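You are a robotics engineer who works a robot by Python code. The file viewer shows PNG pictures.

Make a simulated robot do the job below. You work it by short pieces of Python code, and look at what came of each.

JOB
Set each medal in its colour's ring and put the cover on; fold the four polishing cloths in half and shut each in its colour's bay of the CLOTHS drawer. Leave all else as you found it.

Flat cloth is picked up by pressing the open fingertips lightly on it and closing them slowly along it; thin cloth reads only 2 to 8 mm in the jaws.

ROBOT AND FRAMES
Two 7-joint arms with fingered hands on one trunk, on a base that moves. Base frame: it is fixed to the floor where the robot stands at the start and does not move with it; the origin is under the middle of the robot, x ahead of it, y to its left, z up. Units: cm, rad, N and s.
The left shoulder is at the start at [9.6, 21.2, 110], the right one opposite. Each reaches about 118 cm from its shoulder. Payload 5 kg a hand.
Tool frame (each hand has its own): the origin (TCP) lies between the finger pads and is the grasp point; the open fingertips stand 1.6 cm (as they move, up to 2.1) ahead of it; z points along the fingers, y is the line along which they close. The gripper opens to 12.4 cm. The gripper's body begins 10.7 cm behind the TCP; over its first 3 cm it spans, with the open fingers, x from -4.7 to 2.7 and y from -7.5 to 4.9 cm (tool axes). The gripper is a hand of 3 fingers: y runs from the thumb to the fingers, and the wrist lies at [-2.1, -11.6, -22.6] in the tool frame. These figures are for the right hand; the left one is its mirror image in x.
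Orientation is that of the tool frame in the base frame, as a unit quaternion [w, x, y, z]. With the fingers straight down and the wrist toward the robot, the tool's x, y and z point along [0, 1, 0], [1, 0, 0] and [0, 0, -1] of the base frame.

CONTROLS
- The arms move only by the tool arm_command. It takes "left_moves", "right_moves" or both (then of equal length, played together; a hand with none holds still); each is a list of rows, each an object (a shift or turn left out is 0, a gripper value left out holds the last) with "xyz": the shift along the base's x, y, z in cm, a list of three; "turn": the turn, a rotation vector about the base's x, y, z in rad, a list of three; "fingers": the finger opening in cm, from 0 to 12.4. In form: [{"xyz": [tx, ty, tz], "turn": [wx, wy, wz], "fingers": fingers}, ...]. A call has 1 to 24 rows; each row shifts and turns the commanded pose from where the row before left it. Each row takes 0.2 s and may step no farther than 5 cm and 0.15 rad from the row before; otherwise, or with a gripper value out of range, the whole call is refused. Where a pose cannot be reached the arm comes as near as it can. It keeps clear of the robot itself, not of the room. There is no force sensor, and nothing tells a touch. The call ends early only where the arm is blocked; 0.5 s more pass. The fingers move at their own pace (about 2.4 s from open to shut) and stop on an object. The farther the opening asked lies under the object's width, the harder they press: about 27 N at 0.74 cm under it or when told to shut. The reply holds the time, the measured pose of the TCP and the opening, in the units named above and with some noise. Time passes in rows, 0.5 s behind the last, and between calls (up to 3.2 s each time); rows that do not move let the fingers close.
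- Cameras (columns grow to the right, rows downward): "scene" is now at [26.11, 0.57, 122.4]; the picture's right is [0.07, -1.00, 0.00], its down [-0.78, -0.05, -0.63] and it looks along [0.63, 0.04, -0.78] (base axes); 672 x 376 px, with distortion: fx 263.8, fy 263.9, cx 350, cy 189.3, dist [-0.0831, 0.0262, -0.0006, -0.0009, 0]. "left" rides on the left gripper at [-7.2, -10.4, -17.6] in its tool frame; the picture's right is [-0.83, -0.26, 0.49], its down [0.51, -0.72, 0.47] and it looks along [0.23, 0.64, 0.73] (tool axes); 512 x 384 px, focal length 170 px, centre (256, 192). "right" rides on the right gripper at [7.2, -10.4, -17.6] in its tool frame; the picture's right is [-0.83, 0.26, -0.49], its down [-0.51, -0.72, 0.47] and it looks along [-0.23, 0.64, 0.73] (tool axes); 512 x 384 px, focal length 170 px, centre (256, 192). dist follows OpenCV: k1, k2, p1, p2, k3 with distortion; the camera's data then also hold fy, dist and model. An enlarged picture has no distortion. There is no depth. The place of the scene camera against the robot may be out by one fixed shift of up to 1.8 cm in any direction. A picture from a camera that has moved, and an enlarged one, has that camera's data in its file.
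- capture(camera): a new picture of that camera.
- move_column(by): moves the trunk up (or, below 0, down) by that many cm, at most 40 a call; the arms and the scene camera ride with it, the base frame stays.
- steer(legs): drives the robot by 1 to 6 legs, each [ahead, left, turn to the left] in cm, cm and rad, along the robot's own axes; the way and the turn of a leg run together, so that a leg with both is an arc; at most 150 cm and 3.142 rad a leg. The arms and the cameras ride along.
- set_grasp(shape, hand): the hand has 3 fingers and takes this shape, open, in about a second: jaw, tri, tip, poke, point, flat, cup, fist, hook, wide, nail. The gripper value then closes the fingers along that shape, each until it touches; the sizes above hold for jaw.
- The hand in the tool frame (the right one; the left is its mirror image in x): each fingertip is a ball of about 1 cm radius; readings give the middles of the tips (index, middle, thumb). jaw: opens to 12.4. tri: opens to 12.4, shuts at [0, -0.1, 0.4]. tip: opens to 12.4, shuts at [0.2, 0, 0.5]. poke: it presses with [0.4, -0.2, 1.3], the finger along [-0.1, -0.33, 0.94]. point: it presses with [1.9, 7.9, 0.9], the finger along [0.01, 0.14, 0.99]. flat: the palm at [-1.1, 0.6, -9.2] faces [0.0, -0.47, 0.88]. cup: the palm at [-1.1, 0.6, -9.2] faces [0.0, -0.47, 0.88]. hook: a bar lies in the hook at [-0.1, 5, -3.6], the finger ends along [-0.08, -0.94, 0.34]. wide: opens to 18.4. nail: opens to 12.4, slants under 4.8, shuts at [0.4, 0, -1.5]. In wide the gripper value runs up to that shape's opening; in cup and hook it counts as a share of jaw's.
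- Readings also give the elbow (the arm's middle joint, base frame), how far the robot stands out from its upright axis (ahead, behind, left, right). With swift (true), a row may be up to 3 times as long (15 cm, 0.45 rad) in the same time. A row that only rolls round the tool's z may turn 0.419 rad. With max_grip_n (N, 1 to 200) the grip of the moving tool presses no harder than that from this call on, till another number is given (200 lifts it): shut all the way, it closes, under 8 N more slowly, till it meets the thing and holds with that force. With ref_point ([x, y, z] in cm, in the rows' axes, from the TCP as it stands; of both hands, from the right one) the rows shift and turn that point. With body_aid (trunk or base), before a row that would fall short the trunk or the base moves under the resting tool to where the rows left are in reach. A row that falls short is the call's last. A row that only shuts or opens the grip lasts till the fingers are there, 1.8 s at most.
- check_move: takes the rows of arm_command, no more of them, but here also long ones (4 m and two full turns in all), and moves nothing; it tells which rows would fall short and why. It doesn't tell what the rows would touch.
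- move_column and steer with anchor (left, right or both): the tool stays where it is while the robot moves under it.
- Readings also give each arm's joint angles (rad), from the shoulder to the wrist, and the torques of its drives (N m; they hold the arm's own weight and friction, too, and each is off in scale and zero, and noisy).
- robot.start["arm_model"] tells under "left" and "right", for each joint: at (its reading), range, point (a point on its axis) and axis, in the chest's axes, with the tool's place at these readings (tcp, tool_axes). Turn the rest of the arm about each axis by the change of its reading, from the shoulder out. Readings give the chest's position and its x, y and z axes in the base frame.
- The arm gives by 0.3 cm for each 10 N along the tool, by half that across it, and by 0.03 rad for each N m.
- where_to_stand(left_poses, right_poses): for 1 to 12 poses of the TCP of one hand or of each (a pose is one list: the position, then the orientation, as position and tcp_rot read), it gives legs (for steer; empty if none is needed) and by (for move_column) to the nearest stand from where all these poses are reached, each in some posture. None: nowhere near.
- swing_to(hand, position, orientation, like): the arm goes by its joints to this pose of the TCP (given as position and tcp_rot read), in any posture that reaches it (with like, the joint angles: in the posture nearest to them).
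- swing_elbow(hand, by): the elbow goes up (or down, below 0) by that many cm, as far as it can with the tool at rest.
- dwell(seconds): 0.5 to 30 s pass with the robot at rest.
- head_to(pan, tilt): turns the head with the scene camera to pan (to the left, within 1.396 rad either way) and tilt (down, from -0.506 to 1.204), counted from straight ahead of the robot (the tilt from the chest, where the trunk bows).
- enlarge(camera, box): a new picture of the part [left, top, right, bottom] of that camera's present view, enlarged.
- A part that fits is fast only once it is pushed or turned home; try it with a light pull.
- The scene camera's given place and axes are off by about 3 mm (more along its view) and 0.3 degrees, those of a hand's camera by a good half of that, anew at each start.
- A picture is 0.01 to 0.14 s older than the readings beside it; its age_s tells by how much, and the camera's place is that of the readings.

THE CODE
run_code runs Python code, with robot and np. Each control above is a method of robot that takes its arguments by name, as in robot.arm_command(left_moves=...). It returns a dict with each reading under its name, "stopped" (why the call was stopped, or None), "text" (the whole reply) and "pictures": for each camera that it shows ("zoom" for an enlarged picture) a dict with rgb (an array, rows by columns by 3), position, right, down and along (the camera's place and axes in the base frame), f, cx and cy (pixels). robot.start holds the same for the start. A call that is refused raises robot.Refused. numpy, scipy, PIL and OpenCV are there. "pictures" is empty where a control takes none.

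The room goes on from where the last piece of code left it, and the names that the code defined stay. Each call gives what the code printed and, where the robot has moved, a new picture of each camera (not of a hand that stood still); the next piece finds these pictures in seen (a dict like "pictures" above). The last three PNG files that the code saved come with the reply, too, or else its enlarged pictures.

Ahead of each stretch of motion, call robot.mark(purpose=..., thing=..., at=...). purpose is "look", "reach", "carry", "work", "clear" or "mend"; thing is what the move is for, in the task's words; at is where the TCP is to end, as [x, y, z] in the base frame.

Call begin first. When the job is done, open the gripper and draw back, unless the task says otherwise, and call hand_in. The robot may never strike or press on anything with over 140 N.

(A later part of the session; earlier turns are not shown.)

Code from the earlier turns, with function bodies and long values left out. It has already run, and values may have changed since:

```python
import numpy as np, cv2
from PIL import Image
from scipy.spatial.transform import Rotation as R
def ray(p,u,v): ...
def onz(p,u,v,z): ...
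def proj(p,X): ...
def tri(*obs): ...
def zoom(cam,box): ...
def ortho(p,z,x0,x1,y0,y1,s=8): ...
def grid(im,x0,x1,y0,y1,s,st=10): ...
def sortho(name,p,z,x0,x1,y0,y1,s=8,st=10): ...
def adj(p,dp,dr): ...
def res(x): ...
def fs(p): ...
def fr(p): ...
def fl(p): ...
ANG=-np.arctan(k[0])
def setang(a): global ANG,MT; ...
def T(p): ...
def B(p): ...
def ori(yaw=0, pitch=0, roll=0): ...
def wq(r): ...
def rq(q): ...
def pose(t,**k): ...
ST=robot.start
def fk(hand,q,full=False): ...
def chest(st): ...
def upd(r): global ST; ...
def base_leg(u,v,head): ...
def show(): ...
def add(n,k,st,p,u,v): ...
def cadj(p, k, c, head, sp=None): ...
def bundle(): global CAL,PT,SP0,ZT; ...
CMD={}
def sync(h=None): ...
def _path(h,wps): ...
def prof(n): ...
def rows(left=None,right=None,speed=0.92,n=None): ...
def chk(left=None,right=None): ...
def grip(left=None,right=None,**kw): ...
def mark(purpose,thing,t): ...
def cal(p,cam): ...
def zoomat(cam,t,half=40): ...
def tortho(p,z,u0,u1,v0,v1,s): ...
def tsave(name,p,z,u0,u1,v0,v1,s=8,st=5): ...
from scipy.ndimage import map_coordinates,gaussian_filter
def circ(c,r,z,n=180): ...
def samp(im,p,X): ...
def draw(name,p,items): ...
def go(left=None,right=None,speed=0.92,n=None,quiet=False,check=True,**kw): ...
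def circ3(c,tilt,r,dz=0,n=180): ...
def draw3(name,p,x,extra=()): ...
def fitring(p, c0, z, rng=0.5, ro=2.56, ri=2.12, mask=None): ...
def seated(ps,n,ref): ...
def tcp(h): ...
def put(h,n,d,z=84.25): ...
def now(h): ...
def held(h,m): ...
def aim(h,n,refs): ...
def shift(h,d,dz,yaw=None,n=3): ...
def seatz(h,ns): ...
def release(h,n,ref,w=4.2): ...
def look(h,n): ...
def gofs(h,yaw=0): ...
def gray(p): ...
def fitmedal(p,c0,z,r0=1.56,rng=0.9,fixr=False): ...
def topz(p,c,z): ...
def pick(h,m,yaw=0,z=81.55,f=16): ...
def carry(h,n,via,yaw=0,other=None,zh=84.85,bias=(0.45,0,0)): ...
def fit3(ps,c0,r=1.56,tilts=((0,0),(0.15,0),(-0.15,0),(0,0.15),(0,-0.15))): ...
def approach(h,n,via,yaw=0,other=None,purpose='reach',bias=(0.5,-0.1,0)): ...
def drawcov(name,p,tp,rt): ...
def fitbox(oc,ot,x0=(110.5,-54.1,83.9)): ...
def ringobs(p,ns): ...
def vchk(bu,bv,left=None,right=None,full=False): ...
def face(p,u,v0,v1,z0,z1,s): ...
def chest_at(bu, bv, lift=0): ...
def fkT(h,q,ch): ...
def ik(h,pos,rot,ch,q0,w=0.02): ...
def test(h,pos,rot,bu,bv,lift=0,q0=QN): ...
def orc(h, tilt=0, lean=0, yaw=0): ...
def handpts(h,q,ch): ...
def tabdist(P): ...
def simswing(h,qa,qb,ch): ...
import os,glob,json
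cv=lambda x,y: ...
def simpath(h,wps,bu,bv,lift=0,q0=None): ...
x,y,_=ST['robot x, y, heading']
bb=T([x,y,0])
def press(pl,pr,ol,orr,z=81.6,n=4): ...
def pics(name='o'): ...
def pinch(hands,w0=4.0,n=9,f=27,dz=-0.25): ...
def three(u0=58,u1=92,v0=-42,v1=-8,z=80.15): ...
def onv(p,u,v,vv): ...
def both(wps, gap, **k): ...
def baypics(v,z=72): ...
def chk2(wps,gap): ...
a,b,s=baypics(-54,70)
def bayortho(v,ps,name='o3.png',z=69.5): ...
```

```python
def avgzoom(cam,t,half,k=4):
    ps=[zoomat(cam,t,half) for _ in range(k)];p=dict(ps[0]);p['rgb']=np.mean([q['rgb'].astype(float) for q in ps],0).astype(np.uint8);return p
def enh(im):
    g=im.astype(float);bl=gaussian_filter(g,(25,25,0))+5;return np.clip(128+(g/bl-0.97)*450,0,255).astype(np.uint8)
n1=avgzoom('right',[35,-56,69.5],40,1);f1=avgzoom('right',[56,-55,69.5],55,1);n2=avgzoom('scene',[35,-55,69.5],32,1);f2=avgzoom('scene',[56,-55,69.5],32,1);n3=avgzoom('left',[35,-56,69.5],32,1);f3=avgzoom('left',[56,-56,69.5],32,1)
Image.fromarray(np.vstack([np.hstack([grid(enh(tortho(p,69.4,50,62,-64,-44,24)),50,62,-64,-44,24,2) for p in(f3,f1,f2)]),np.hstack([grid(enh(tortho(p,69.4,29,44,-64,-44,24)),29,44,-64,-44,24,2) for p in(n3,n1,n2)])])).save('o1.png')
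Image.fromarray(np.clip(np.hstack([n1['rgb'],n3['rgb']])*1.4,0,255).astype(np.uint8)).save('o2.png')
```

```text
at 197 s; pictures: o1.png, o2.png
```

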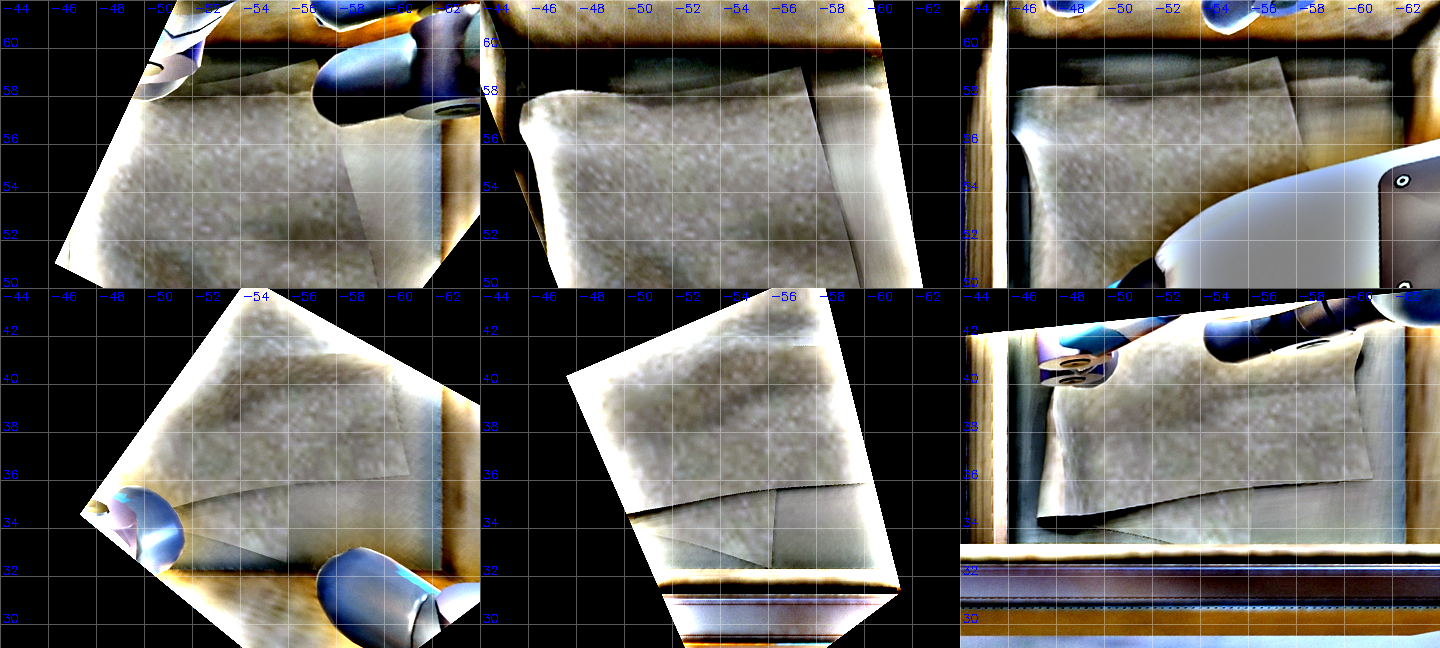

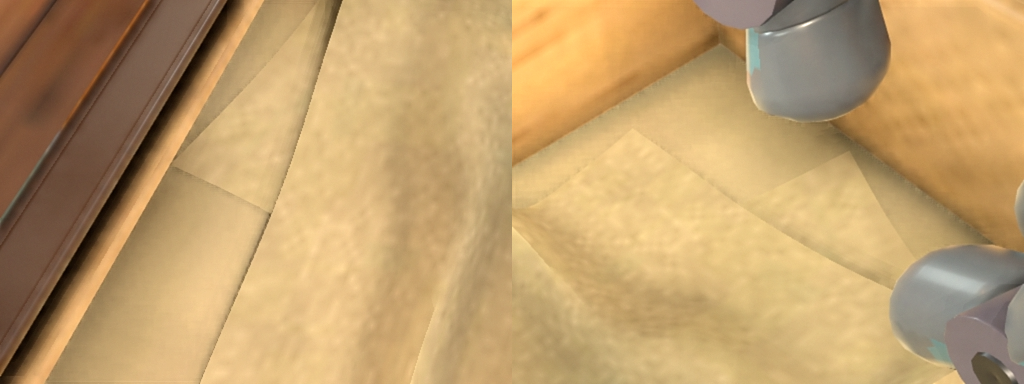

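```python
OP=orc('left',lean=-0.55,tilt=-0.15)
BALL=np.array([-0.45,0.1,0.35])
def poketcp(b,rot=None): return np.array(b,float)-T((rot or OP).apply(BALL))
pk=lambda u,v,z:poketcp([u,v,z])
for nm,l in{'knuckle':[0,5.2,-7],'thumb base':[0,-6.9,-8],'side':[-3,0,-8],'cam':[-8,-11.5,-17.6],'wrist':[2.1,-11.6,-22.6]}.items():print(nm,(pk(37.3,-60,70.4)+T(OP.apply(l))).round(1),(pk(34.7,-56.1,70.4)+T(OP.apply(l))).round(1))
print(vchk(bb[0],bb[1],left=[([54,-37,84],),([42,-38,84],orc('left',lean=-0.3)),(pk(38,-56,78),OP),(pk(37.3,-60,72),),(pk(37.3,-60,70.4),),(pk(34.7,-56.1,70.4),)],right=[([42,-56,87],),([55,-57,90],orc('right')),([57,-54,91],),([57,-54,91],),([57,-54,91],),([57,-54,91],)]))
simpath('left',[(pk(38,-56,78),OP),(pk(34.7,-56.1,70.4),OP)],bb[0],bb[1])
```

```text
knuckle [ 38.8 -60.6  79.2] [ 36.2 -56.7  79.2]
thumb base [ 39.  -49.8  73.7] [ 36.4 -45.9  73.7]
side [ 36.  -55.4  77.7] [ 33.4 -51.5  77.7]
cam [ 32.5 -40.2  80.4] [ 29.9 -36.3  80.4]
wrist [ 43.3 -38.4  83.3] [ 40.7 -34.5  83.3]
every row is in reach
   left [ 38.5 -55.8  78.2] err 0.0 [ 1.18  0.38 -1.39  2.03  1.09 -0.57 -0.23] elb [38.  9. 86.]
   left [ 35.2 -55.9  70.6] err 0.0 [ 1.37  0.37 -1.76  1.96  0.78 -0.25  0.14] elb [44.  9. 91.]
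at 197 s; pictures: scene
```

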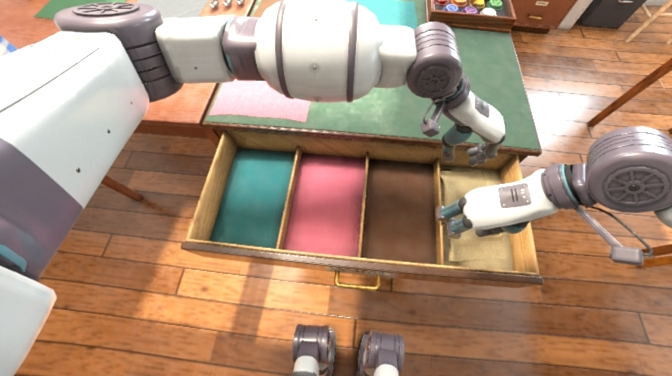

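```python
OP=orc('left',lean=-0.48,tilt=-0.2)
for nm,l in{'knuckle':[0,5.2,-7],'thumb base':[0,-6.9,-8],'side':[-3,0,-8],'cam':[-8,-11.5,-17.6],'wrist':[2.1,-11.6,-22.6]}.items():print(nm,(pk(37.3,-60,70.4)+T(OP.apply(l))).round(1),(pk(34.7,-56.1,70.4)+T(OP.apply(l))).round(1))
mark('mend','yellow cloth',pk(37.3,-60,70.4))
go(left=[([53,-36,84],None,2.0),([43,-37,84],orc('left',lean=-0.3,tilt=-0.1),0.5)],right=[([40,-57,86],orc('right')),([56,-58,90],)])
upd(robot.set_grasp(shape='poke',hand='left'));print(ST['left_shape'],ST['left_grip_width'],ST['left_fingertips']);CMD['left'][2]=ST['left_grip_width'];sync()
go(left=[(pk(39,-53,79),OP),(pk(37.5,-59.3,75),),(pk(37.4,-59.9,72.2),)],right=[([58,-53,91],)])
show()
a=zoomat('left',[36,-58,70],45);b=zoomat('right',[36,-58,70],36);s=zoomat('scene',[38,-57,70],36)
Image.fromarray(np.clip(np.hstack([a['rgb'],b['rgb']])*1.3,0,255).astype(np.uint8)).save('o1.png');Image.fromarray(s['rgb']).save('o2.png')
```

```text
knuckle [ 39.2 -61.2  79.1] [ 36.6 -57.3  79.1]
thumb base [ 39.4 -50.1  74.3] [ 36.8 -46.2  74.3]
side [ 36.5 -55.9  78.1] [ 33.9 -52.   78.1]
cam [ 33.5 -40.9  82. ] [ 30.9 -37.   82. ]
wrist [ 44.4 -39.5  84.5] [ 41.8 -35.6  84.5]
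left 8 rows -> [ 42.98 -36.87  83.99] err [-0.02  0.13 -0.01] [-0.004  0.002 -0.003] w 0.84 elb [ 42.  25. 104.]
right 8 rows -> [ 56.13 -57.92  90.18] err [0.13 0.08 0.18] [0.001 0.004 0.001] w 3.16 elb [ 20. -92. 109.]
poke 0.02 [[-0.35, 0.74, 0.59], [1.34, -0.41, -4.99], [-1.67, -0.01, -4.24]]
left 8 rows -> [ 37.93 -59.78  72.16] err [ 0.02 -0.09 -0.22] [-0.006 -0.003  0.004] w 0.02 elb [44.  5. 90.]
right 8 rows -> [ 57.75 -53.22  90.82] err [-0.25 -0.22 -0.18] [-0.002 -0.002  0.   ] w 3.16 elb [ 24. -90. 106.]
left T [ 37.93 -59.78  72.16] rot [-0.533 -0.231 -1.577] w 0.02 elb [44.  5. 90.] q [1.354, 0.271, -1.632, 1.857, 1.105, -0.408, -0.115]
right T [ 57.75 -53.22  90.82] rot [-0.004  0.002  1.572] w 3.16 elb [ 24. -90. 106.] q [1.14, 1.145, -0.614, 2.035, 1.784, -1.358, -0.888]
base [  1.5  -26.21] 0.001 chest [  7.1 -25.8 122.4] t 202.6
at 203 s; pictures: scene, right, left, o1.png, o2.png
```

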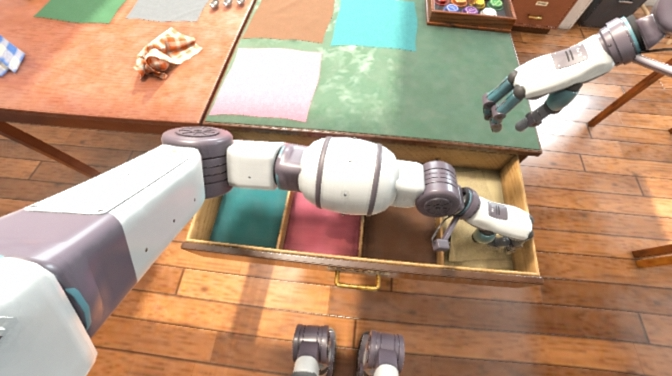

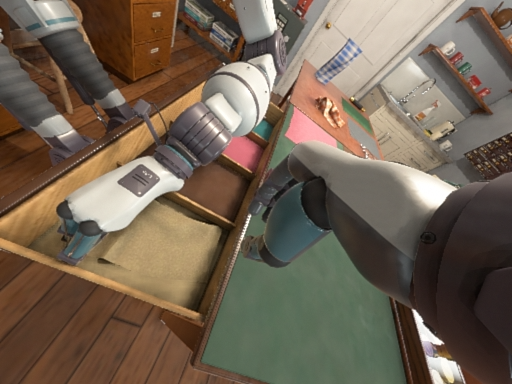

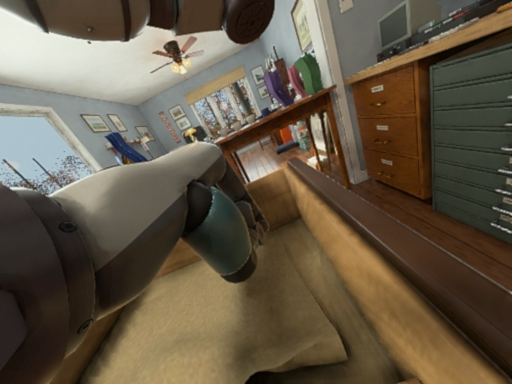

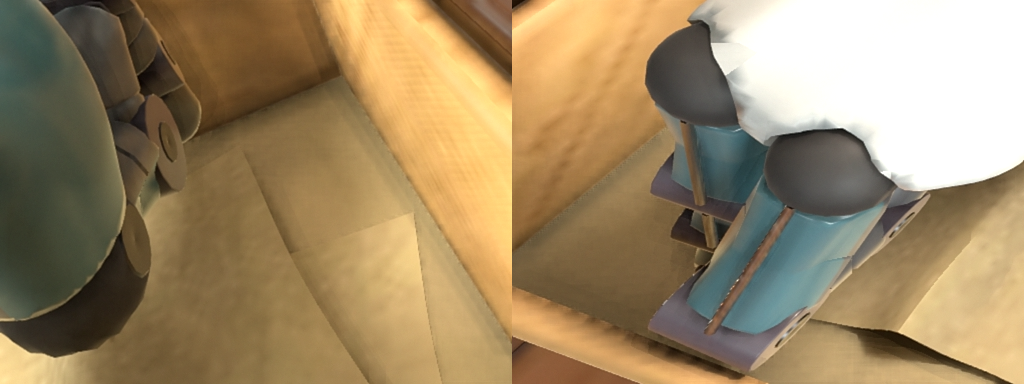

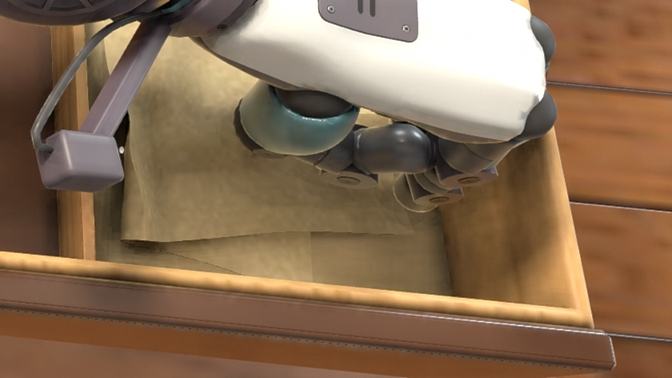

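```python
def ball(h='left',i=0):
    p,r=now(h);return p+T(r.apply(ST[h+'_fingertips'][i]))
print(ball().round(2),ST['left_joint torques'])
d=np.array([37.4,-59.9,70.45])-ball();c=CMD['left'][0]
go(left=[(c+d*[1,1,0.4],),(c+d,)],n=4);print(ball().round(2),ST['left_joint torques'],ST['left_fingertips'])
a=zoomat('left',[36,-58,70],45);b=zoomat('right',[36,-58,70],36);s=zoomat('scene',[38,-57,70],32)
Image.fromarray(np.clip(np.hstack([a['rgb'],b['rgb']])*1.3,0,255).astype(np.uint8)).save('o1.png');Image.fromarray(s['rgb']).save('o2.png')
```

```text
[ 37.31 -60.05  72.13] [34.66, -4.96, 13.22, 9.34, 0.37, 1.49, 0.19]
left 4 rows -> [ 37.94 -59.6   70.62] err [-0.06 -0.06 -0.08] [-0.001 -0.001  0.001] w 0.02 elb [44.  5. 90.]
[ 37.34 -59.98  70.49] [35.16, -4.31, 14.52, 11.15, 0.44, 1.24, 0.06] [[-0.57, 0.22, 0.42], [1.27, -0.33, -5.71], [-0.9, -0.4, -5.02]]
at 204 s; pictures: scene, left, o1.png, o2.png
```

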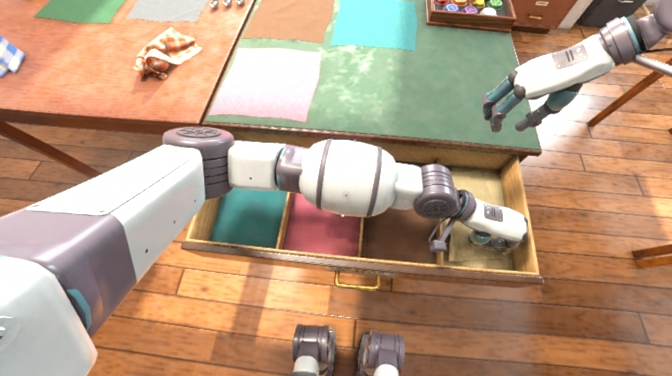

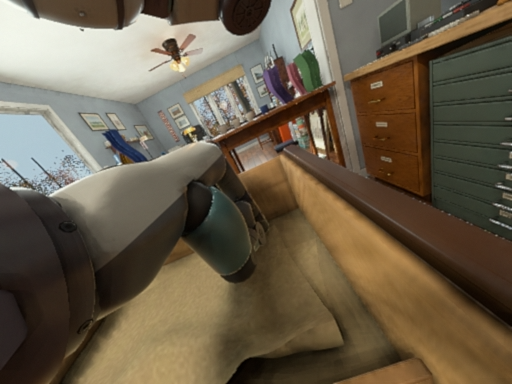

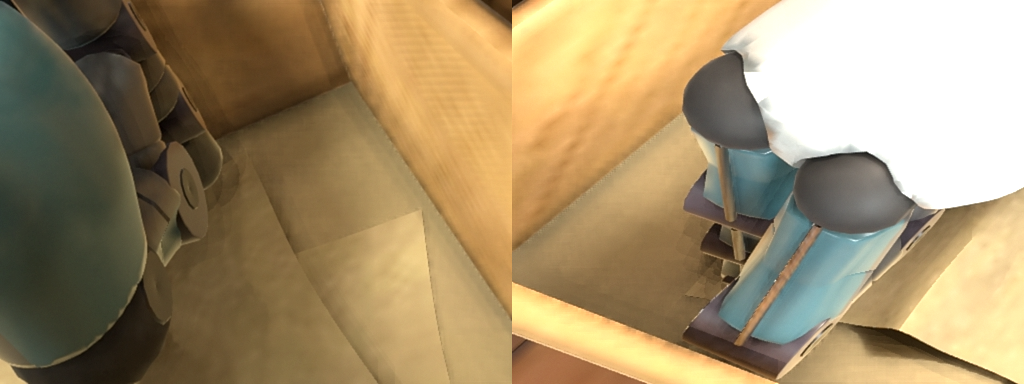

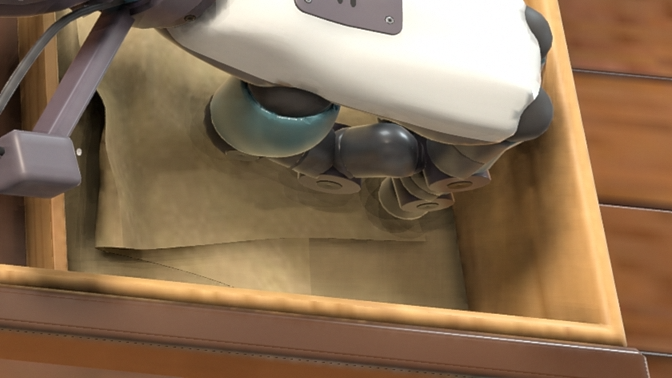

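```python
X1=tri((b,686-512,295),(s,425,240),(a,240,143));print(T(X1[0]).round(2),X1[1])
X2=tri((a,299,254),(s,309,238));print(T(X2[0]).round(2),X2[1])
def touch(h,step=0.2,nmax=5,thr=2.0,j=0):
    t0=np.array(ST[h+'_joint torques'])
    for k in range(nmax):
        go(**{h:[(CMD[h][0]+[0,0,-step],)]},n=1,quiet=True);t=np.array(ST[h+'_joint torques']);print((t-t0).round(1),ball(h).round(2),CMD[h][0].round(2))
        if t0[j]-t[j]>thr:break
go(left=[(CMD['left'][0]+[0,0,-0.35],)],n=2);print(ball().round(2),ST['left_joint torques'],ST['left_fingertips'])
```

```text
[ 36.14 -61.2   69.37] [0.11, 0.04, 0.11]
[ 35.66 -56.4   68.97] [0.14, 0.14]
left 2 rows -> [ 37.99 -59.64  70.4 ] err [-0.01 -0.09  0.05] [-0.002 -0.003  0.002] w 0.02 elb [44.  5. 90.]
[ 37.4  -60.03  70.27] [34.45, -5.14, 13.3, 9.45, 0.35, 1.27, 0.11] [[-0.57, 0.22, 0.42], [1.27, -0.33, -5.71], [-0.9, -0.4, -5.02]]
at 205 s; pictures: scene
```

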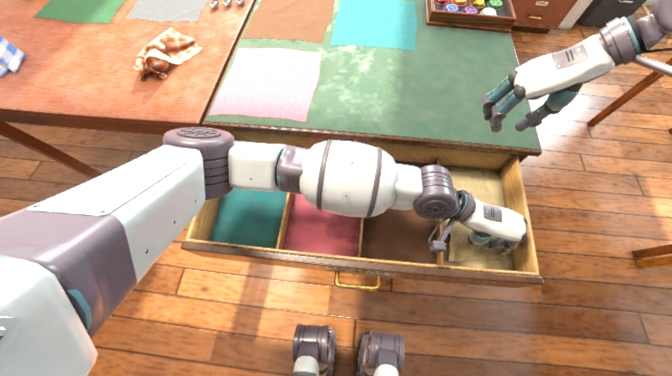

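```python
c=CMD['left'][0]
go(left=[(c+[0,0,-0.2],),(c+[-1.3,2.0,-0.2],)],n=6);print(ball().round(2),ST['left_joint torques'],ST['left_fingertips'])
def look3():
    global a,b,s
    a=zoomat('left',[37,-54,70],75);b=zoomat('right',[45,-53,70],75);s=zoomat('scene',[44,-54,70],60)
    Image.fromarray(np.clip(np.hstack([a['rgb'],b['rgb']])*1.4,0,255).astype(np.uint8)).save('o1.png');Image.fromarray(np.clip(s['rgb']*1.3,0,255).astype(np.uint8)).resize((1008,567),Image.BICUBIC).save('o2.png')
look3()
```

```text
left 6 rows -> [ 36.87 -57.61  70.18] err [ 0.17 -0.06  0.03] [-0.001 -0.001  0.001] w 0.02 elb [43.  7. 89.]
[ 36.21 -57.94  70.02] [34.64, -4.17, 12.72, 8.47, 0.52, 1.45, 0.06] [[-0.57, 0.22, 0.42], [1.32, -0.41, -5.64], [-0.9, -0.4, -5.02]]
at 206 s; pictures: scene, left, o1.png, o2.png
```

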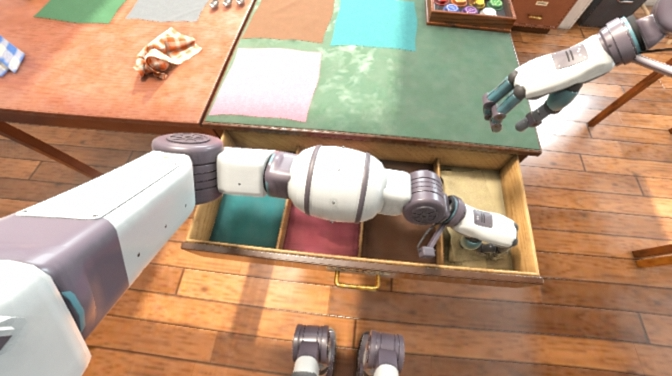

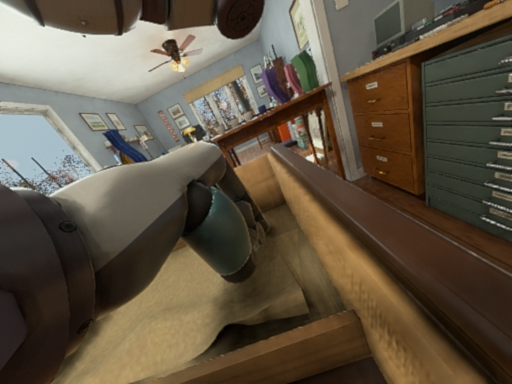

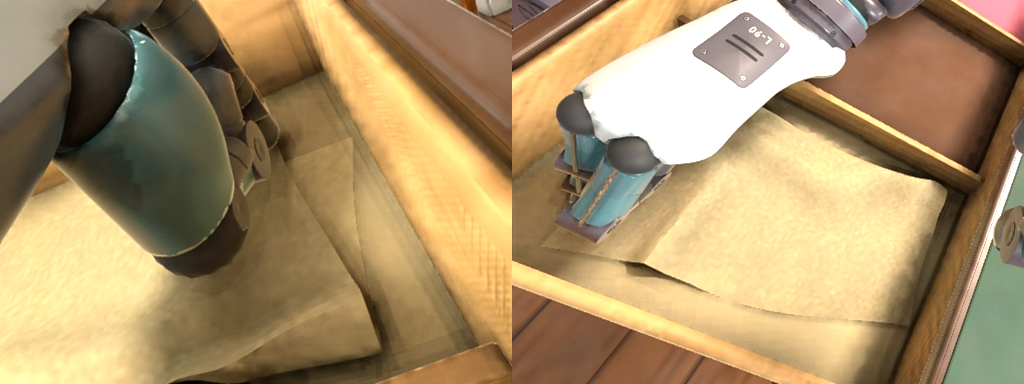

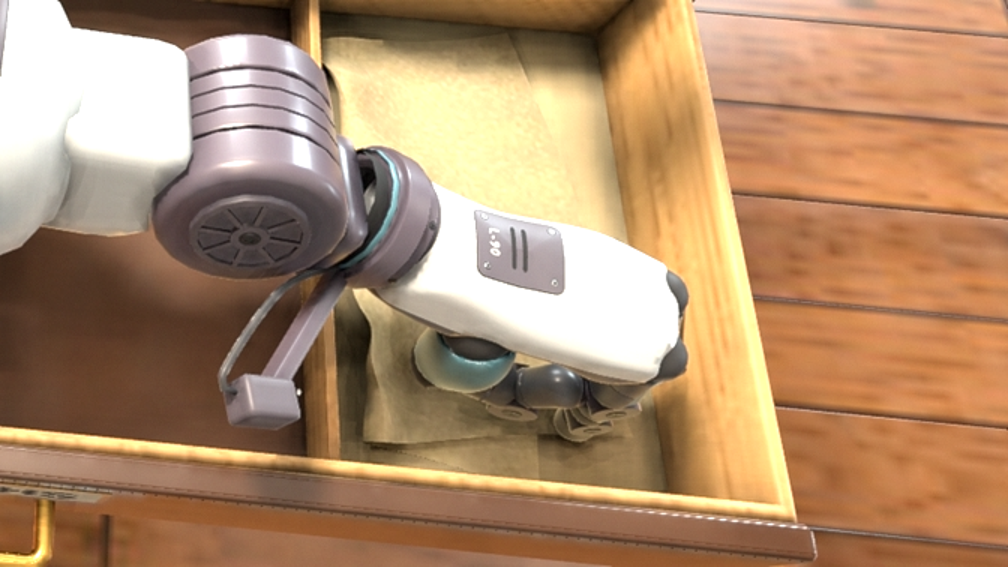

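```python
def vforce(h,t0):
    q=np.array(ST[h+'_joint angles']);ch=chest_at(bb[0],bb[1]);p0=fkT(h,q,ch)[0]
    J=np.array([(fkT(h,q+np.eye(7)[i]*1e-4,ch)[0]-p0)/1e-4/100 for i in range(7)])
    w=np.array([1,1,1,1,4,4,4.]);dt=np.array(ST[h+'_joint torques'])-t0
    return round(float(-(J[:,2]*w**2)@dt/((J[:,2]*w)@(J[:,2]*w))),1)
c=CMD['left'][0];t0=np.array([34.7,-4.6,13.4,9.6,0.4,1.35,0.1])
go(left=[(c+[0.6,-1,0.4],),(c+[1.15,-2.0,0.15],),(c+[1.15,-2.0,-0.3],)],n=5);print(ball().round(2),vforce('left',t0),ST['left_joint torques'],ST['left_fingertips'])
for k in range(3):
    if vforce('left',t0)>2.5:break
    go(left=[(CMD['left'][0]+[0,0,-0.2],)],n=1);print(ball().round(2),vforce('left',t0),ST['left_joint torques'],ST['left_fingertips'])
a=zoomat('left',[36,-58,70],40);b=zoomat('right',[36,-58,70],32);s=zoomat('scene',[38,-57,70],32)
Image.fromarray(np.clip(np.hstack([a['rgb'],b['rgb']])*1.3,0,255).astype(np.uint8)).save('o1.png');Image.fromarray(s['rgb']).save('o2.png')
```

```text
left 5 rows -> [ 37.93 -59.6   70.02] err [ 0.08 -0.05  0.17] [-0.006 -0.004  0.002] w 0.02 elb [44.  5. 89.]
[ 37.19 -60.04  69.81] 1.0 [35.73, -5.26, 12.66, 8.29, 0.18, 1.12, 0.07] [[-0.57, 0.22, 0.42], [1.38, -0.46, -5.71], [-0.9, -0.4, -5.02]]
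left 1 rows -> [ 37.93 -59.64  69.99] err [ 0.08 -0.09  0.34] [-0.008 -0.004  0.001] w 0.02 elb [44.  4. 89.]
[ 37.37 -60.09  69.67] 2.3 [33.58, -5.14, 13.26, 6.38, 0.09, 1.01, 0.04] [[-0.41, 0.21, 0.43], [1.25, -0.47, -5.75], [-0.9, -0.4, -5.02]]
left 1 rows -> [ 37.88 -59.67  69.79] err [ 0.03 -0.12  0.34] [-0.011 -0.001  0.007] w 0.02 elb [44.  4. 89.]
[ 37.3  -60.04  69.73] 8.5 [31.63, -2.38, 9.29, 5.47, -0.14, -0.24, -0.34] [[-0.41, 0.21, 0.43], [1.36, -0.43, -5.72], [-0.9, -0.4, -5.02]]
at 209 s; pictures: scene, left, o1.png, o2.png
```

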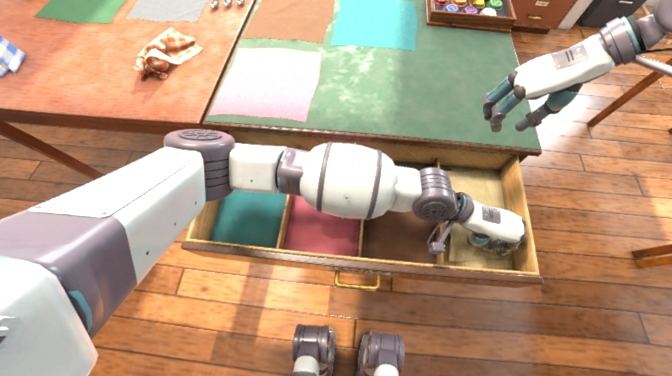

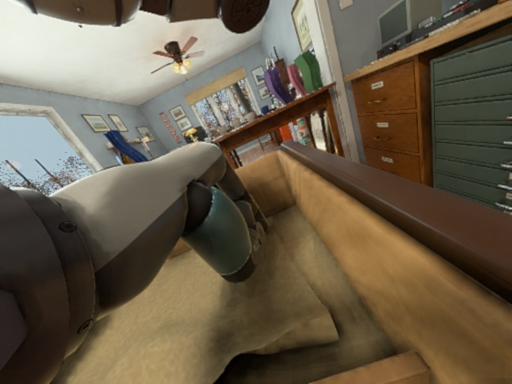

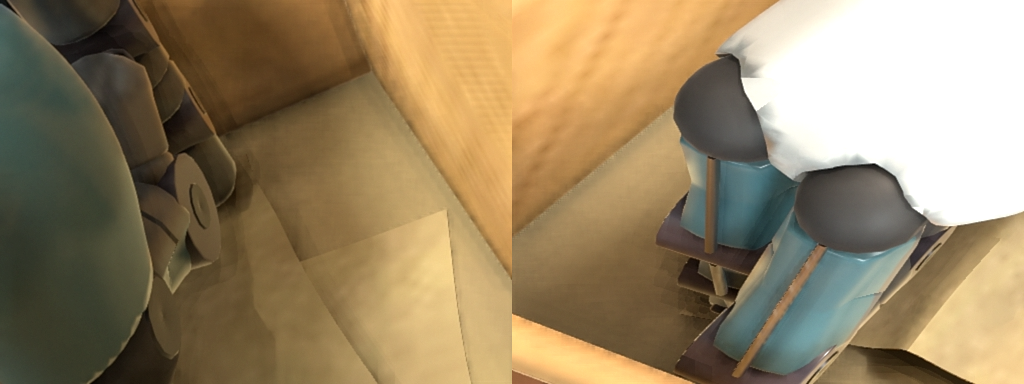

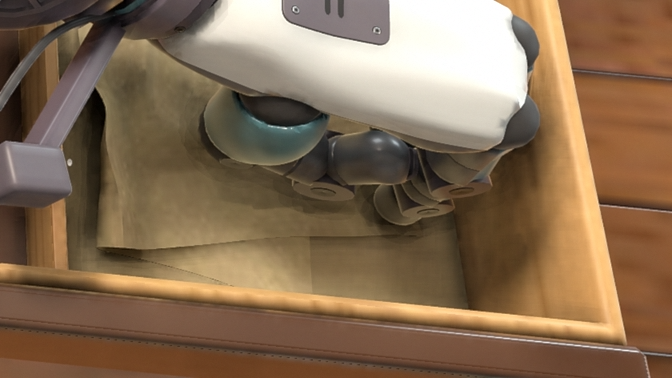

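```python
c=CMD['left'][0]
go(left=[(c+[-1.4,2.1,0.06],)],n=6);print(ball().round(2),vforce('left',t0),ST['left_fingertips'])
look3()
```

```text
left 6 rows -> [ 36.47 -57.71  69.97] err [ 0.02 -0.27  0.46] [-0.008 -0.002  0.   ] w 0.02 elb [42.  7. 89.]
[ 35.85 -58.02  69.83] 11.9 [[-0.48, 0.14, 0.38], [1.36, -0.43, -5.72], [-0.9, -0.4, -5.02]]
at 211 s; pictures: scene, left, o1.png, o2.png
```

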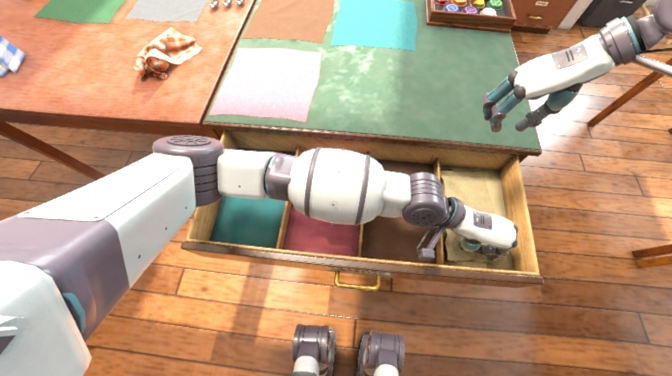

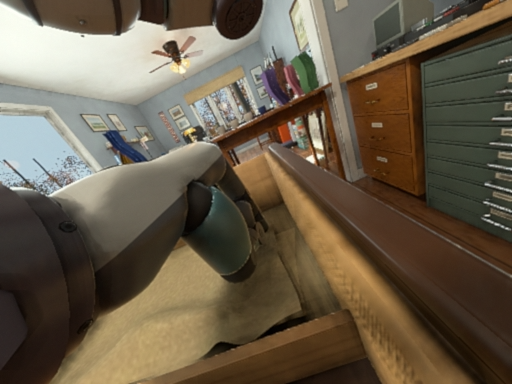

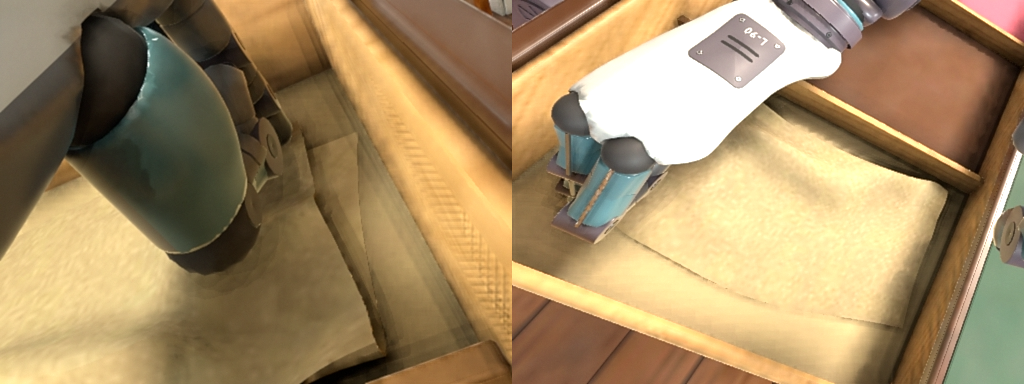

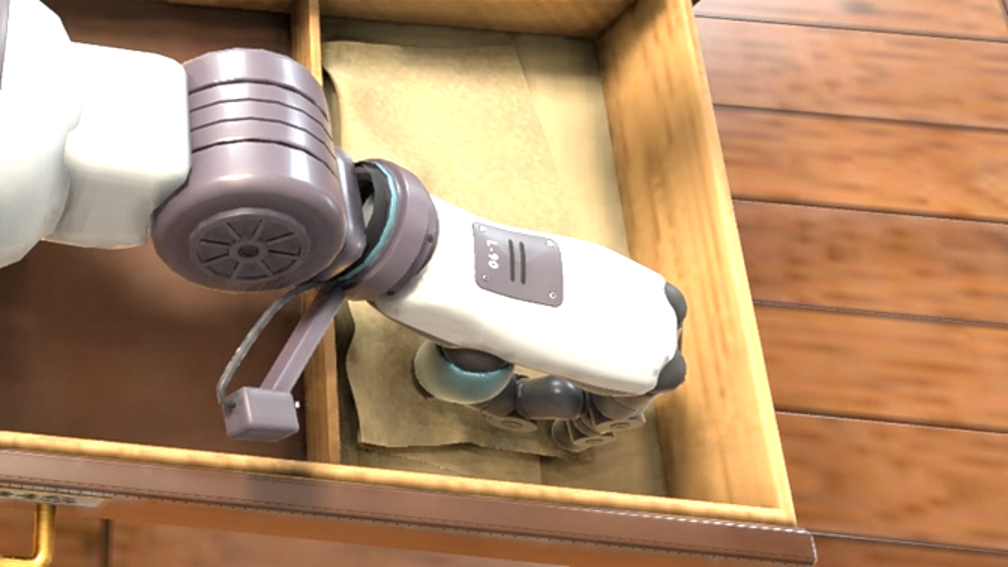

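```python
c=CMD['left'][0]
go(left=[(c+[-1.35,1.7,0.12],)],n=5);print(ball().round(2),vforce('left',t0),ST['left_fingertips'])
c=CMD['left'][0];mark('clear','yellow cloth',c+[3,3,11])
go(left=[(c+[0.1,0.1,2],),(c+[3,3,11],)],speed=0.7)
a=zoomat('left',[40,-53,69],110);b=zoomat('right',[45,-53,69],85);s=zoomat('scene',[45,-54,69],65)
bayortho(-54,[a,b,s],z=69.1)
Image.fromarray(np.hstack([grid(enh(tortho(p,69.1,30,62,-65,-43,20)),30,62,-65,-43,20,2) for p in(a,b,s)])).save('o2.png')
```

```text
left 5 rows -> [ 35.36 -55.83  69.98] err [ 0.26 -0.08  0.35] [-0.006 -0.004  0.002] w 0.02 elb [41.  9. 89.]
[ 34.63 -56.08  69.9 ] 9.5 [[-0.48, 0.14, 0.38], [1.36, -0.43, -5.72], [-0.92, -0.51, -5.08]]
left 5 rows -> [ 38.03 -52.99  80.7 ] err [-0.07 -0.24  0.07] [-0.001 -0.001  0.001] w 0.02 elb [45. 12. 93.]
at 214 s; pictures: scene, left, o3.png, o2.png
```

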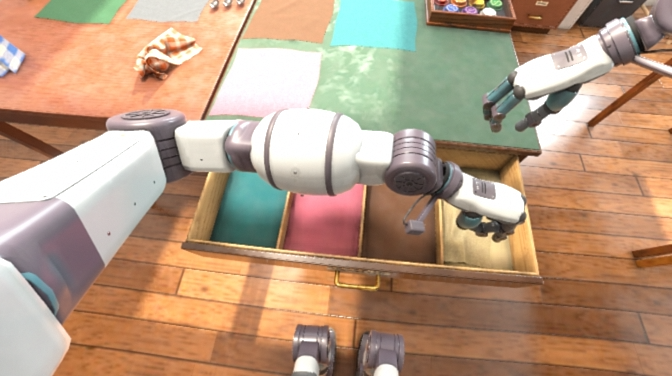

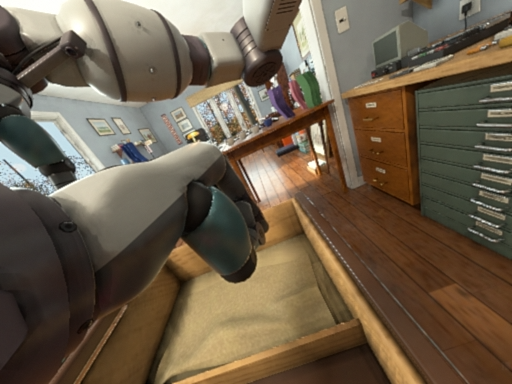

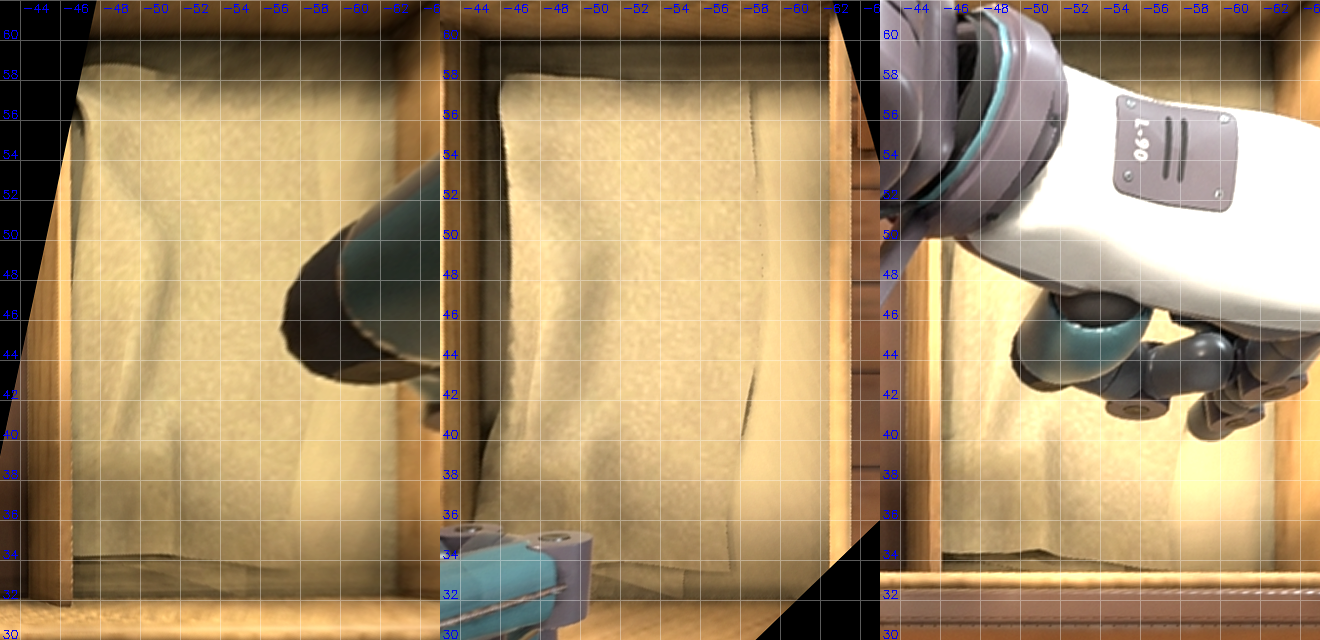

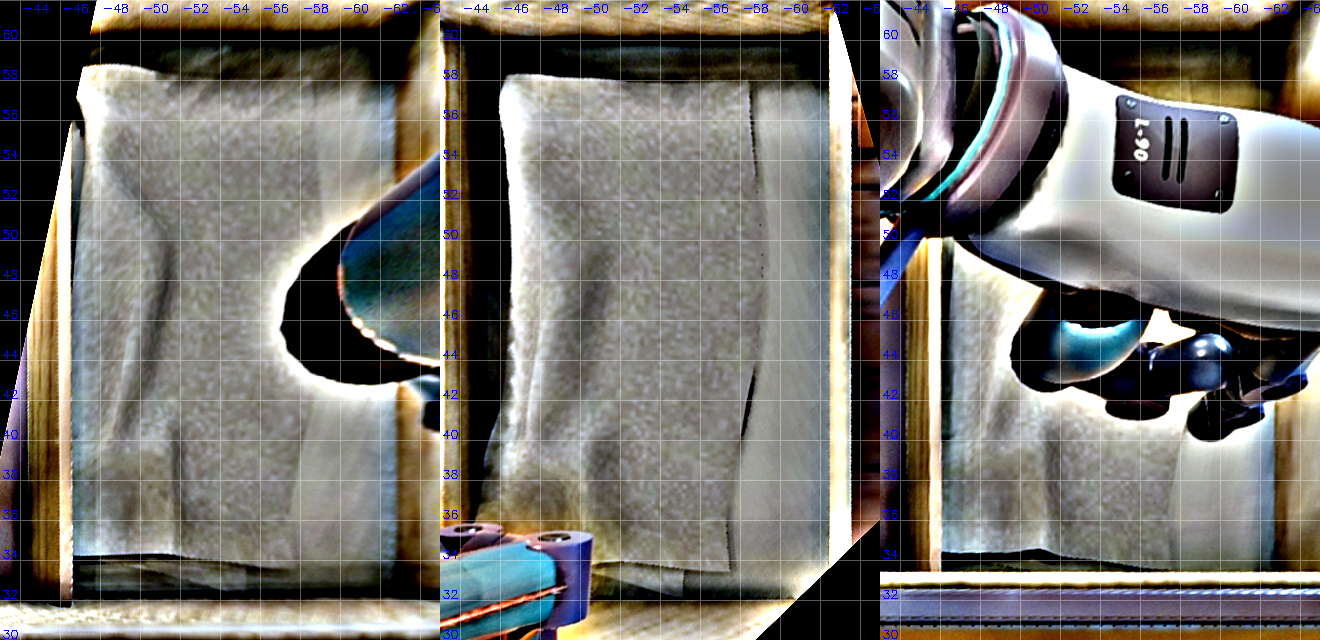

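```python
got={}
for f in sorted(os.listdir('pics')):
    if f.endswith('right.json') or f.endswith('left.json'):
        j=json.load(open('pics/'+f));p={k:(np.array(v) if isinstance(v,list) else v) for k,v in j.items()}
        if int(f.split('_')[0])<800:continue
        X=B([8,-26,72]);uv=proj(p,X)[0]
        if (X-p['position'])@p['along']>0 and -30<uv[0]<540 and -60<uv[1]<400:got[tuple(T(p['position']).round(0))]=(f,p,uv.round(0))
for k,v in got.items():print(np.array(k),v[0],v[2])
ims=[]
for k,(f,p,uv) in list(got.items())[:]:
    im=cv2.resize(np.array(Image.open('pics/'+f[:-4]+'png').convert('RGB')),None,fx=2,fy=2,interpolation=cv2.INTER_CUBIC)
    for du,col in((0,(255,0,0)),(5,(255,255,0)),(10,(0,255,0)),(15,(0,0,255))):
        for vv in(-35,):
            for z in np.arange(40,90,2.5):
                q=proj(p,B([1.5+du,vv,z]))[0]*2;cv2.circle(im,(int(q[0]),int(q[1])),4 if z in(67.5,77.5) else 2,col,-1)
    ims.append(im[:420,:640])
if ims:Image.fromarray(np.hstack(ims[-2:])).save('o1.png')
```

```text
[ 51. -64. 109.] 997_right.json [76. 61.]
[ 51. -64. 108.] 981_right.json [76. 61.]
[ 31. -70. 101.] 899_right.json [172.  77.]
[ 31. -67.  99.] 908_right.json [174.  54.]
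[ 31. -53.  92.] 917_right.json [137. -22.]
[ 31. -57. 100.] 943_right.json [139.  84.]
[ 50. -64. 108.] 971_right.json [76. 61.]
at 214 s; pictures: o1.png
```

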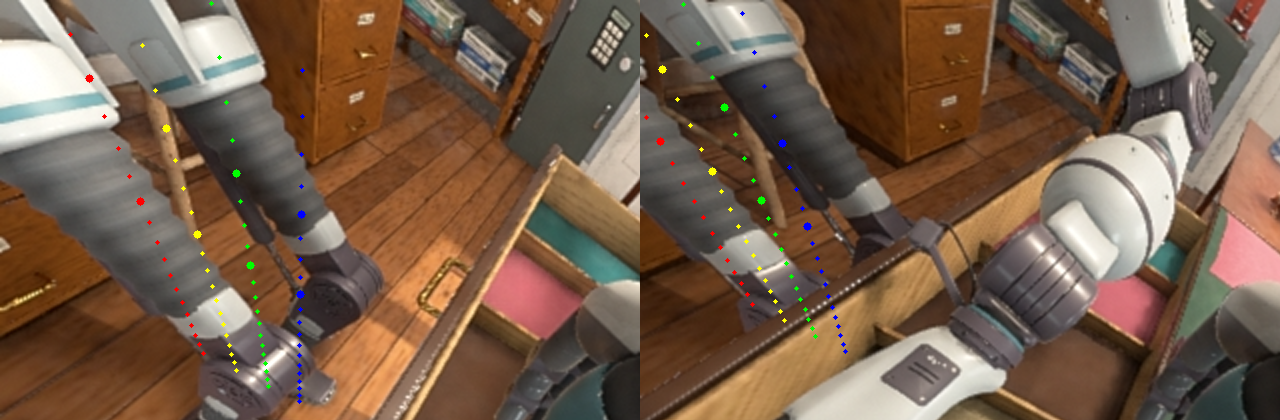

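```python
mark('reach','brown cloth',[112,1.5,81.6])
upd(robot.set_grasp(shape='jaw',hand='left'));sync();CMD['left'][2]=12.4;print(ST['left_grip_width'])
TILT={'left':0.1,'right':0}
print(vchk(17,-8,left=[([60,-22,92],orc('left')),([112,1.5,90],orc('left',tilt=0.1)),([112,1.5,81.4],),([112,1.5,94],)]))
go(left=[([43,-42,87],orc('left',lean=-0.2),9),([62,-21,92],orc('left'),5),([96.5,-16.5,90],orc('left',tilt=0.1),4.0)],right=[([60,-50,92],),([79.7,-16.5,90],orc('right'),4.0)])
upd(robot.steer(legs=[base_leg(17,-8,ANG)]));sync();show();x,y,_=ST['robot x, y, heading'];bb=T([x,y,0])
three(87,121,-15,19)
```

```text
11.32
every row is in reach
STOPPED stopped in row 15 (right hand): the arm was blocked; the commanded pose is now the measured one
time_s: 218.1
left_position: [75.36, 11.18, 91.4]
left_tcp_rot: [0.014, 0.99, 0.123, 0.068]
left_grip_width: 4.3
left_shape: jaw
left_fingertips: [[-0.81, 3.2, 0.52], [1.31, 2.99, 0.32], [-0.01, -3.29, 0.38]]
left_joint angles: [1.791, 0.777, -1.332, 1.676, 1.843, -1.094, -0.984]
left_joint torques: [46.71, 2.09, 20.43, -4.87, -0.87, 4.65, -0.14]
left_elbow: [31.11, 40.89, 111.46]
right_position: [81.31, 2.32, 91.66]
right_tcp_rot: [-0.047, -0.131, 0.99, 0.006]
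right_grip_width: 3.57
right_shape: jaw
right_fingertips: [[0.87, 2.79, 0.48], [-1.59, 2.67, 0.47], [0.0, -2.95, 0.32]]
right_joint angles: [1.504, 0.494, -0.846, 1.536, 1.497, -1.438, -0.611]
right_joint torques: [40.05, -8.62, 10.59, 12.47, 4.95, -0.92, 0.13]
right_elbow: [68.43, -45.34, 99.91]
left joints allow a turn about the tool's z of: [2.443, -3.316]
right joints allow a turn about the tool's z of: [3.316, -2.443]
trunk travel left (down, up): [-40.8, 15.5]
robot x, y, heading: [11.09, -23.79, 0.38]
stands out: [83.6, 27.0, 61.1, 51.2]
chest position: [15.85, -21.29, 122.26]
chest axes: [[0.8123, 0.3249, -0.4843], [-0.3712, 0.9285, 0.0002], [0.4498, 0.1796, 0.8749]]
head pan, tilt: [0.099, 1.15]
stopped in row 15 (right hand): the arm was blocked; the commanded pose is now the measured one
Traceback (most recent call last):
  File "code124", line 6, in <module>
    go(left=[([43,-42,87],orc('left',lean=-0.2),9),([62,-21,92],orc('left'),5),([96.5,-16.5,90],orc('left',tilt=0.1),4.0)],right=[([60,-50,92],),([79.7,-16.5,90],orc('right'),4.0)])
    ~~^^^^^^^^^^^^^^^^^^^^^^^^^^^^^^^^^^^^^^^^^^^^^^^^^^^^^^^^^^^^^^^^^^^^^^^^^^^^^^^^^^^^^^^^^^^^^^^^^^^^^^^^^^^^^^^^^^^^^^^^^^^^^^^^^^^^^^^^^^^^^^^^^^^^^^^^^^^^^^^^^^^^^^^^^^^^^^^
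  File "code19", line 16, in go
    print(r['text']);sync();raise RuntimeError('stopped')
                            ^^^^^^^^^^^^^^^^^^^^^^^^^^^^^
RuntimeError: stopped
at 218 s; pictures: scene, right, left
```

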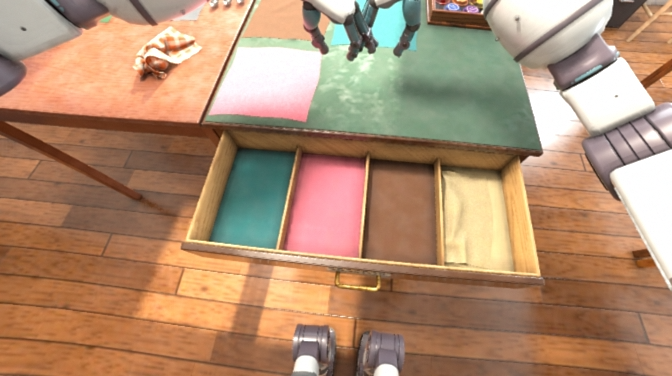

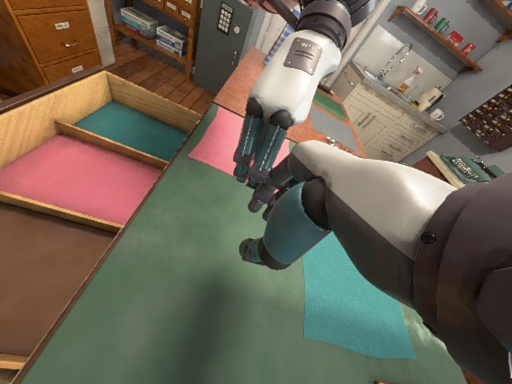

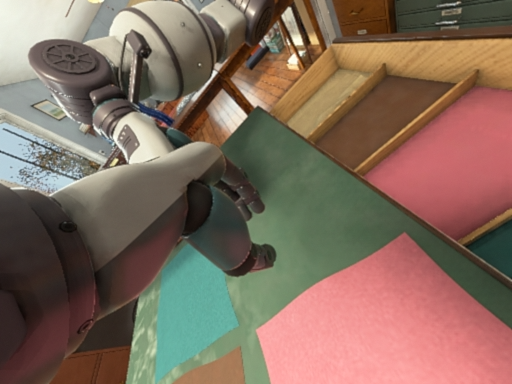

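```python
HS=np.array([[0,2,0,2.3],[0,-2,0,1.6],[-0.4,4,-3.5,2.6],[0,-4,-3.5,2],[-0.4,3.5,-7.5,3],[0,-5,-8,3],[-0.8,0,-11,4],[-1.2,-4,-14,4],[-1.8,-8,-18,4.5],[-2.1,-11.6,-22.6,6.5],[7.2,-10.4,-17.6,2.8],[3.5,-10.4,-19,1.8]])
def hsph(h,p,r):
    l=HS[:,:3]*([1,1,1] if h=='right' else [-1,1,1]);return p+r.apply(l)@MT,HS[:,3]
def gap_rows(out):
    st={h:[CMD[h][0].copy(),CMD[h][1]] for h in CMD};N=len(next(iter(out.values())));g=[]
    for i in range(N):
        for h in st:
            if h+'_moves' in out:
                r_=out[h+'_moves'][i];st[h]=[st[h][0]+T(r_['xyz']),R.from_rotvec(r_['turn'])*st[h][1]]
        (A,ra),(Bq,rb)=hsph('left',*st['left']),hsph('right',*st['right'])
        g.append((np.linalg.norm(A[:,None]-Bq[None],axis=2)-ra[:,None]-rb[None]).min())
    return np.array(g)
_go=go
def go(left=None,right=None,speed=0.92,n=None,mingap=2.0,**k):
    g=gap_rows(rows(left,right,speed,n)[0])
    if g.min()<mingap: print('hand gap',g.round(0));raise RuntimeError('hands too close')
    return _go(left,right,speed,n,**k)
CMD['left'][2]=4.3;CMD['right'][2]=3.6
mark('mend','hands',[96.5,-16.5,90])
cl,cr=CMD['left'][0],CMD['right'][0]
WL=[(cl+[0,3,0],orc('left',tilt=0.05)),([96.5,-16.5,90],orc('left',tilt=0.1),4.0)];WR=[(cr+[0,-5,0],orc('right'))]
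print(gap_rows(rows([WL[0]],WR)[0]).round(1))
go(left=[WL[0]],right=WR,mingap=-3)
mark('reach','brown cloth',[112,1.5,81.6])
go(left=[WL[1]]);go(right=[([79.7,-16.5,90],orc('right'),4.0)])
upd(robot.steer(legs=[base_leg(17,-8,ANG)]));sync();show();x,y,_=ST['robot x, y, heading'];bb=T([x,y,0])
three(87,121,-15,19)
```

```text
[2.4 5.5]
left 2 rows -> [ 74.8  -14.49  91.08] err [ 0.65  0.   -0.32] [0.023 0.041 0.053] w 4.55 elb [ 44.  27. 113.]
right 2 rows -> [ 76.16 -32.79  91.12] err [-0.24  0.13 -0.54] [-0.018 -0.031  0.044] w 3.57 elb [ 45. -70. 100.]
left 7 rows -> [ 97.23 -16.62  89.89] err [ 0.73 -0.12 -0.11] [0.019 0.041 0.054] w 4.13 elb [ 55.   7. 114.]
right 6 rows -> [ 79.56 -16.37  89.36] err [-0.14  0.13 -0.64] [-0.018 -0.039  0.045] w 3.93 elb [ 51. -57. 101.]
left T [112.91   1.6   89.92] rot [ 0.063 -0.026 -1.524] w 4.13 elb [ 71.  25. 114.] q [1.901, 0.311, -1.316, 0.689, 1.878, -1.288, -1.265]
right T [95.29  1.94 89.55] rot [-0.041 -0.02   1.613] w 3.93 elb [ 67. -39. 101.] q [1.576, 0.281, -0.944, 1.379, 1.381, -1.398, -0.752]
base [16.95 -7.37] -0.005 chest [ 22.9  -7.3 122.3] t 226.6
at 227 s; pictures: scene, right, left, o2.png
```

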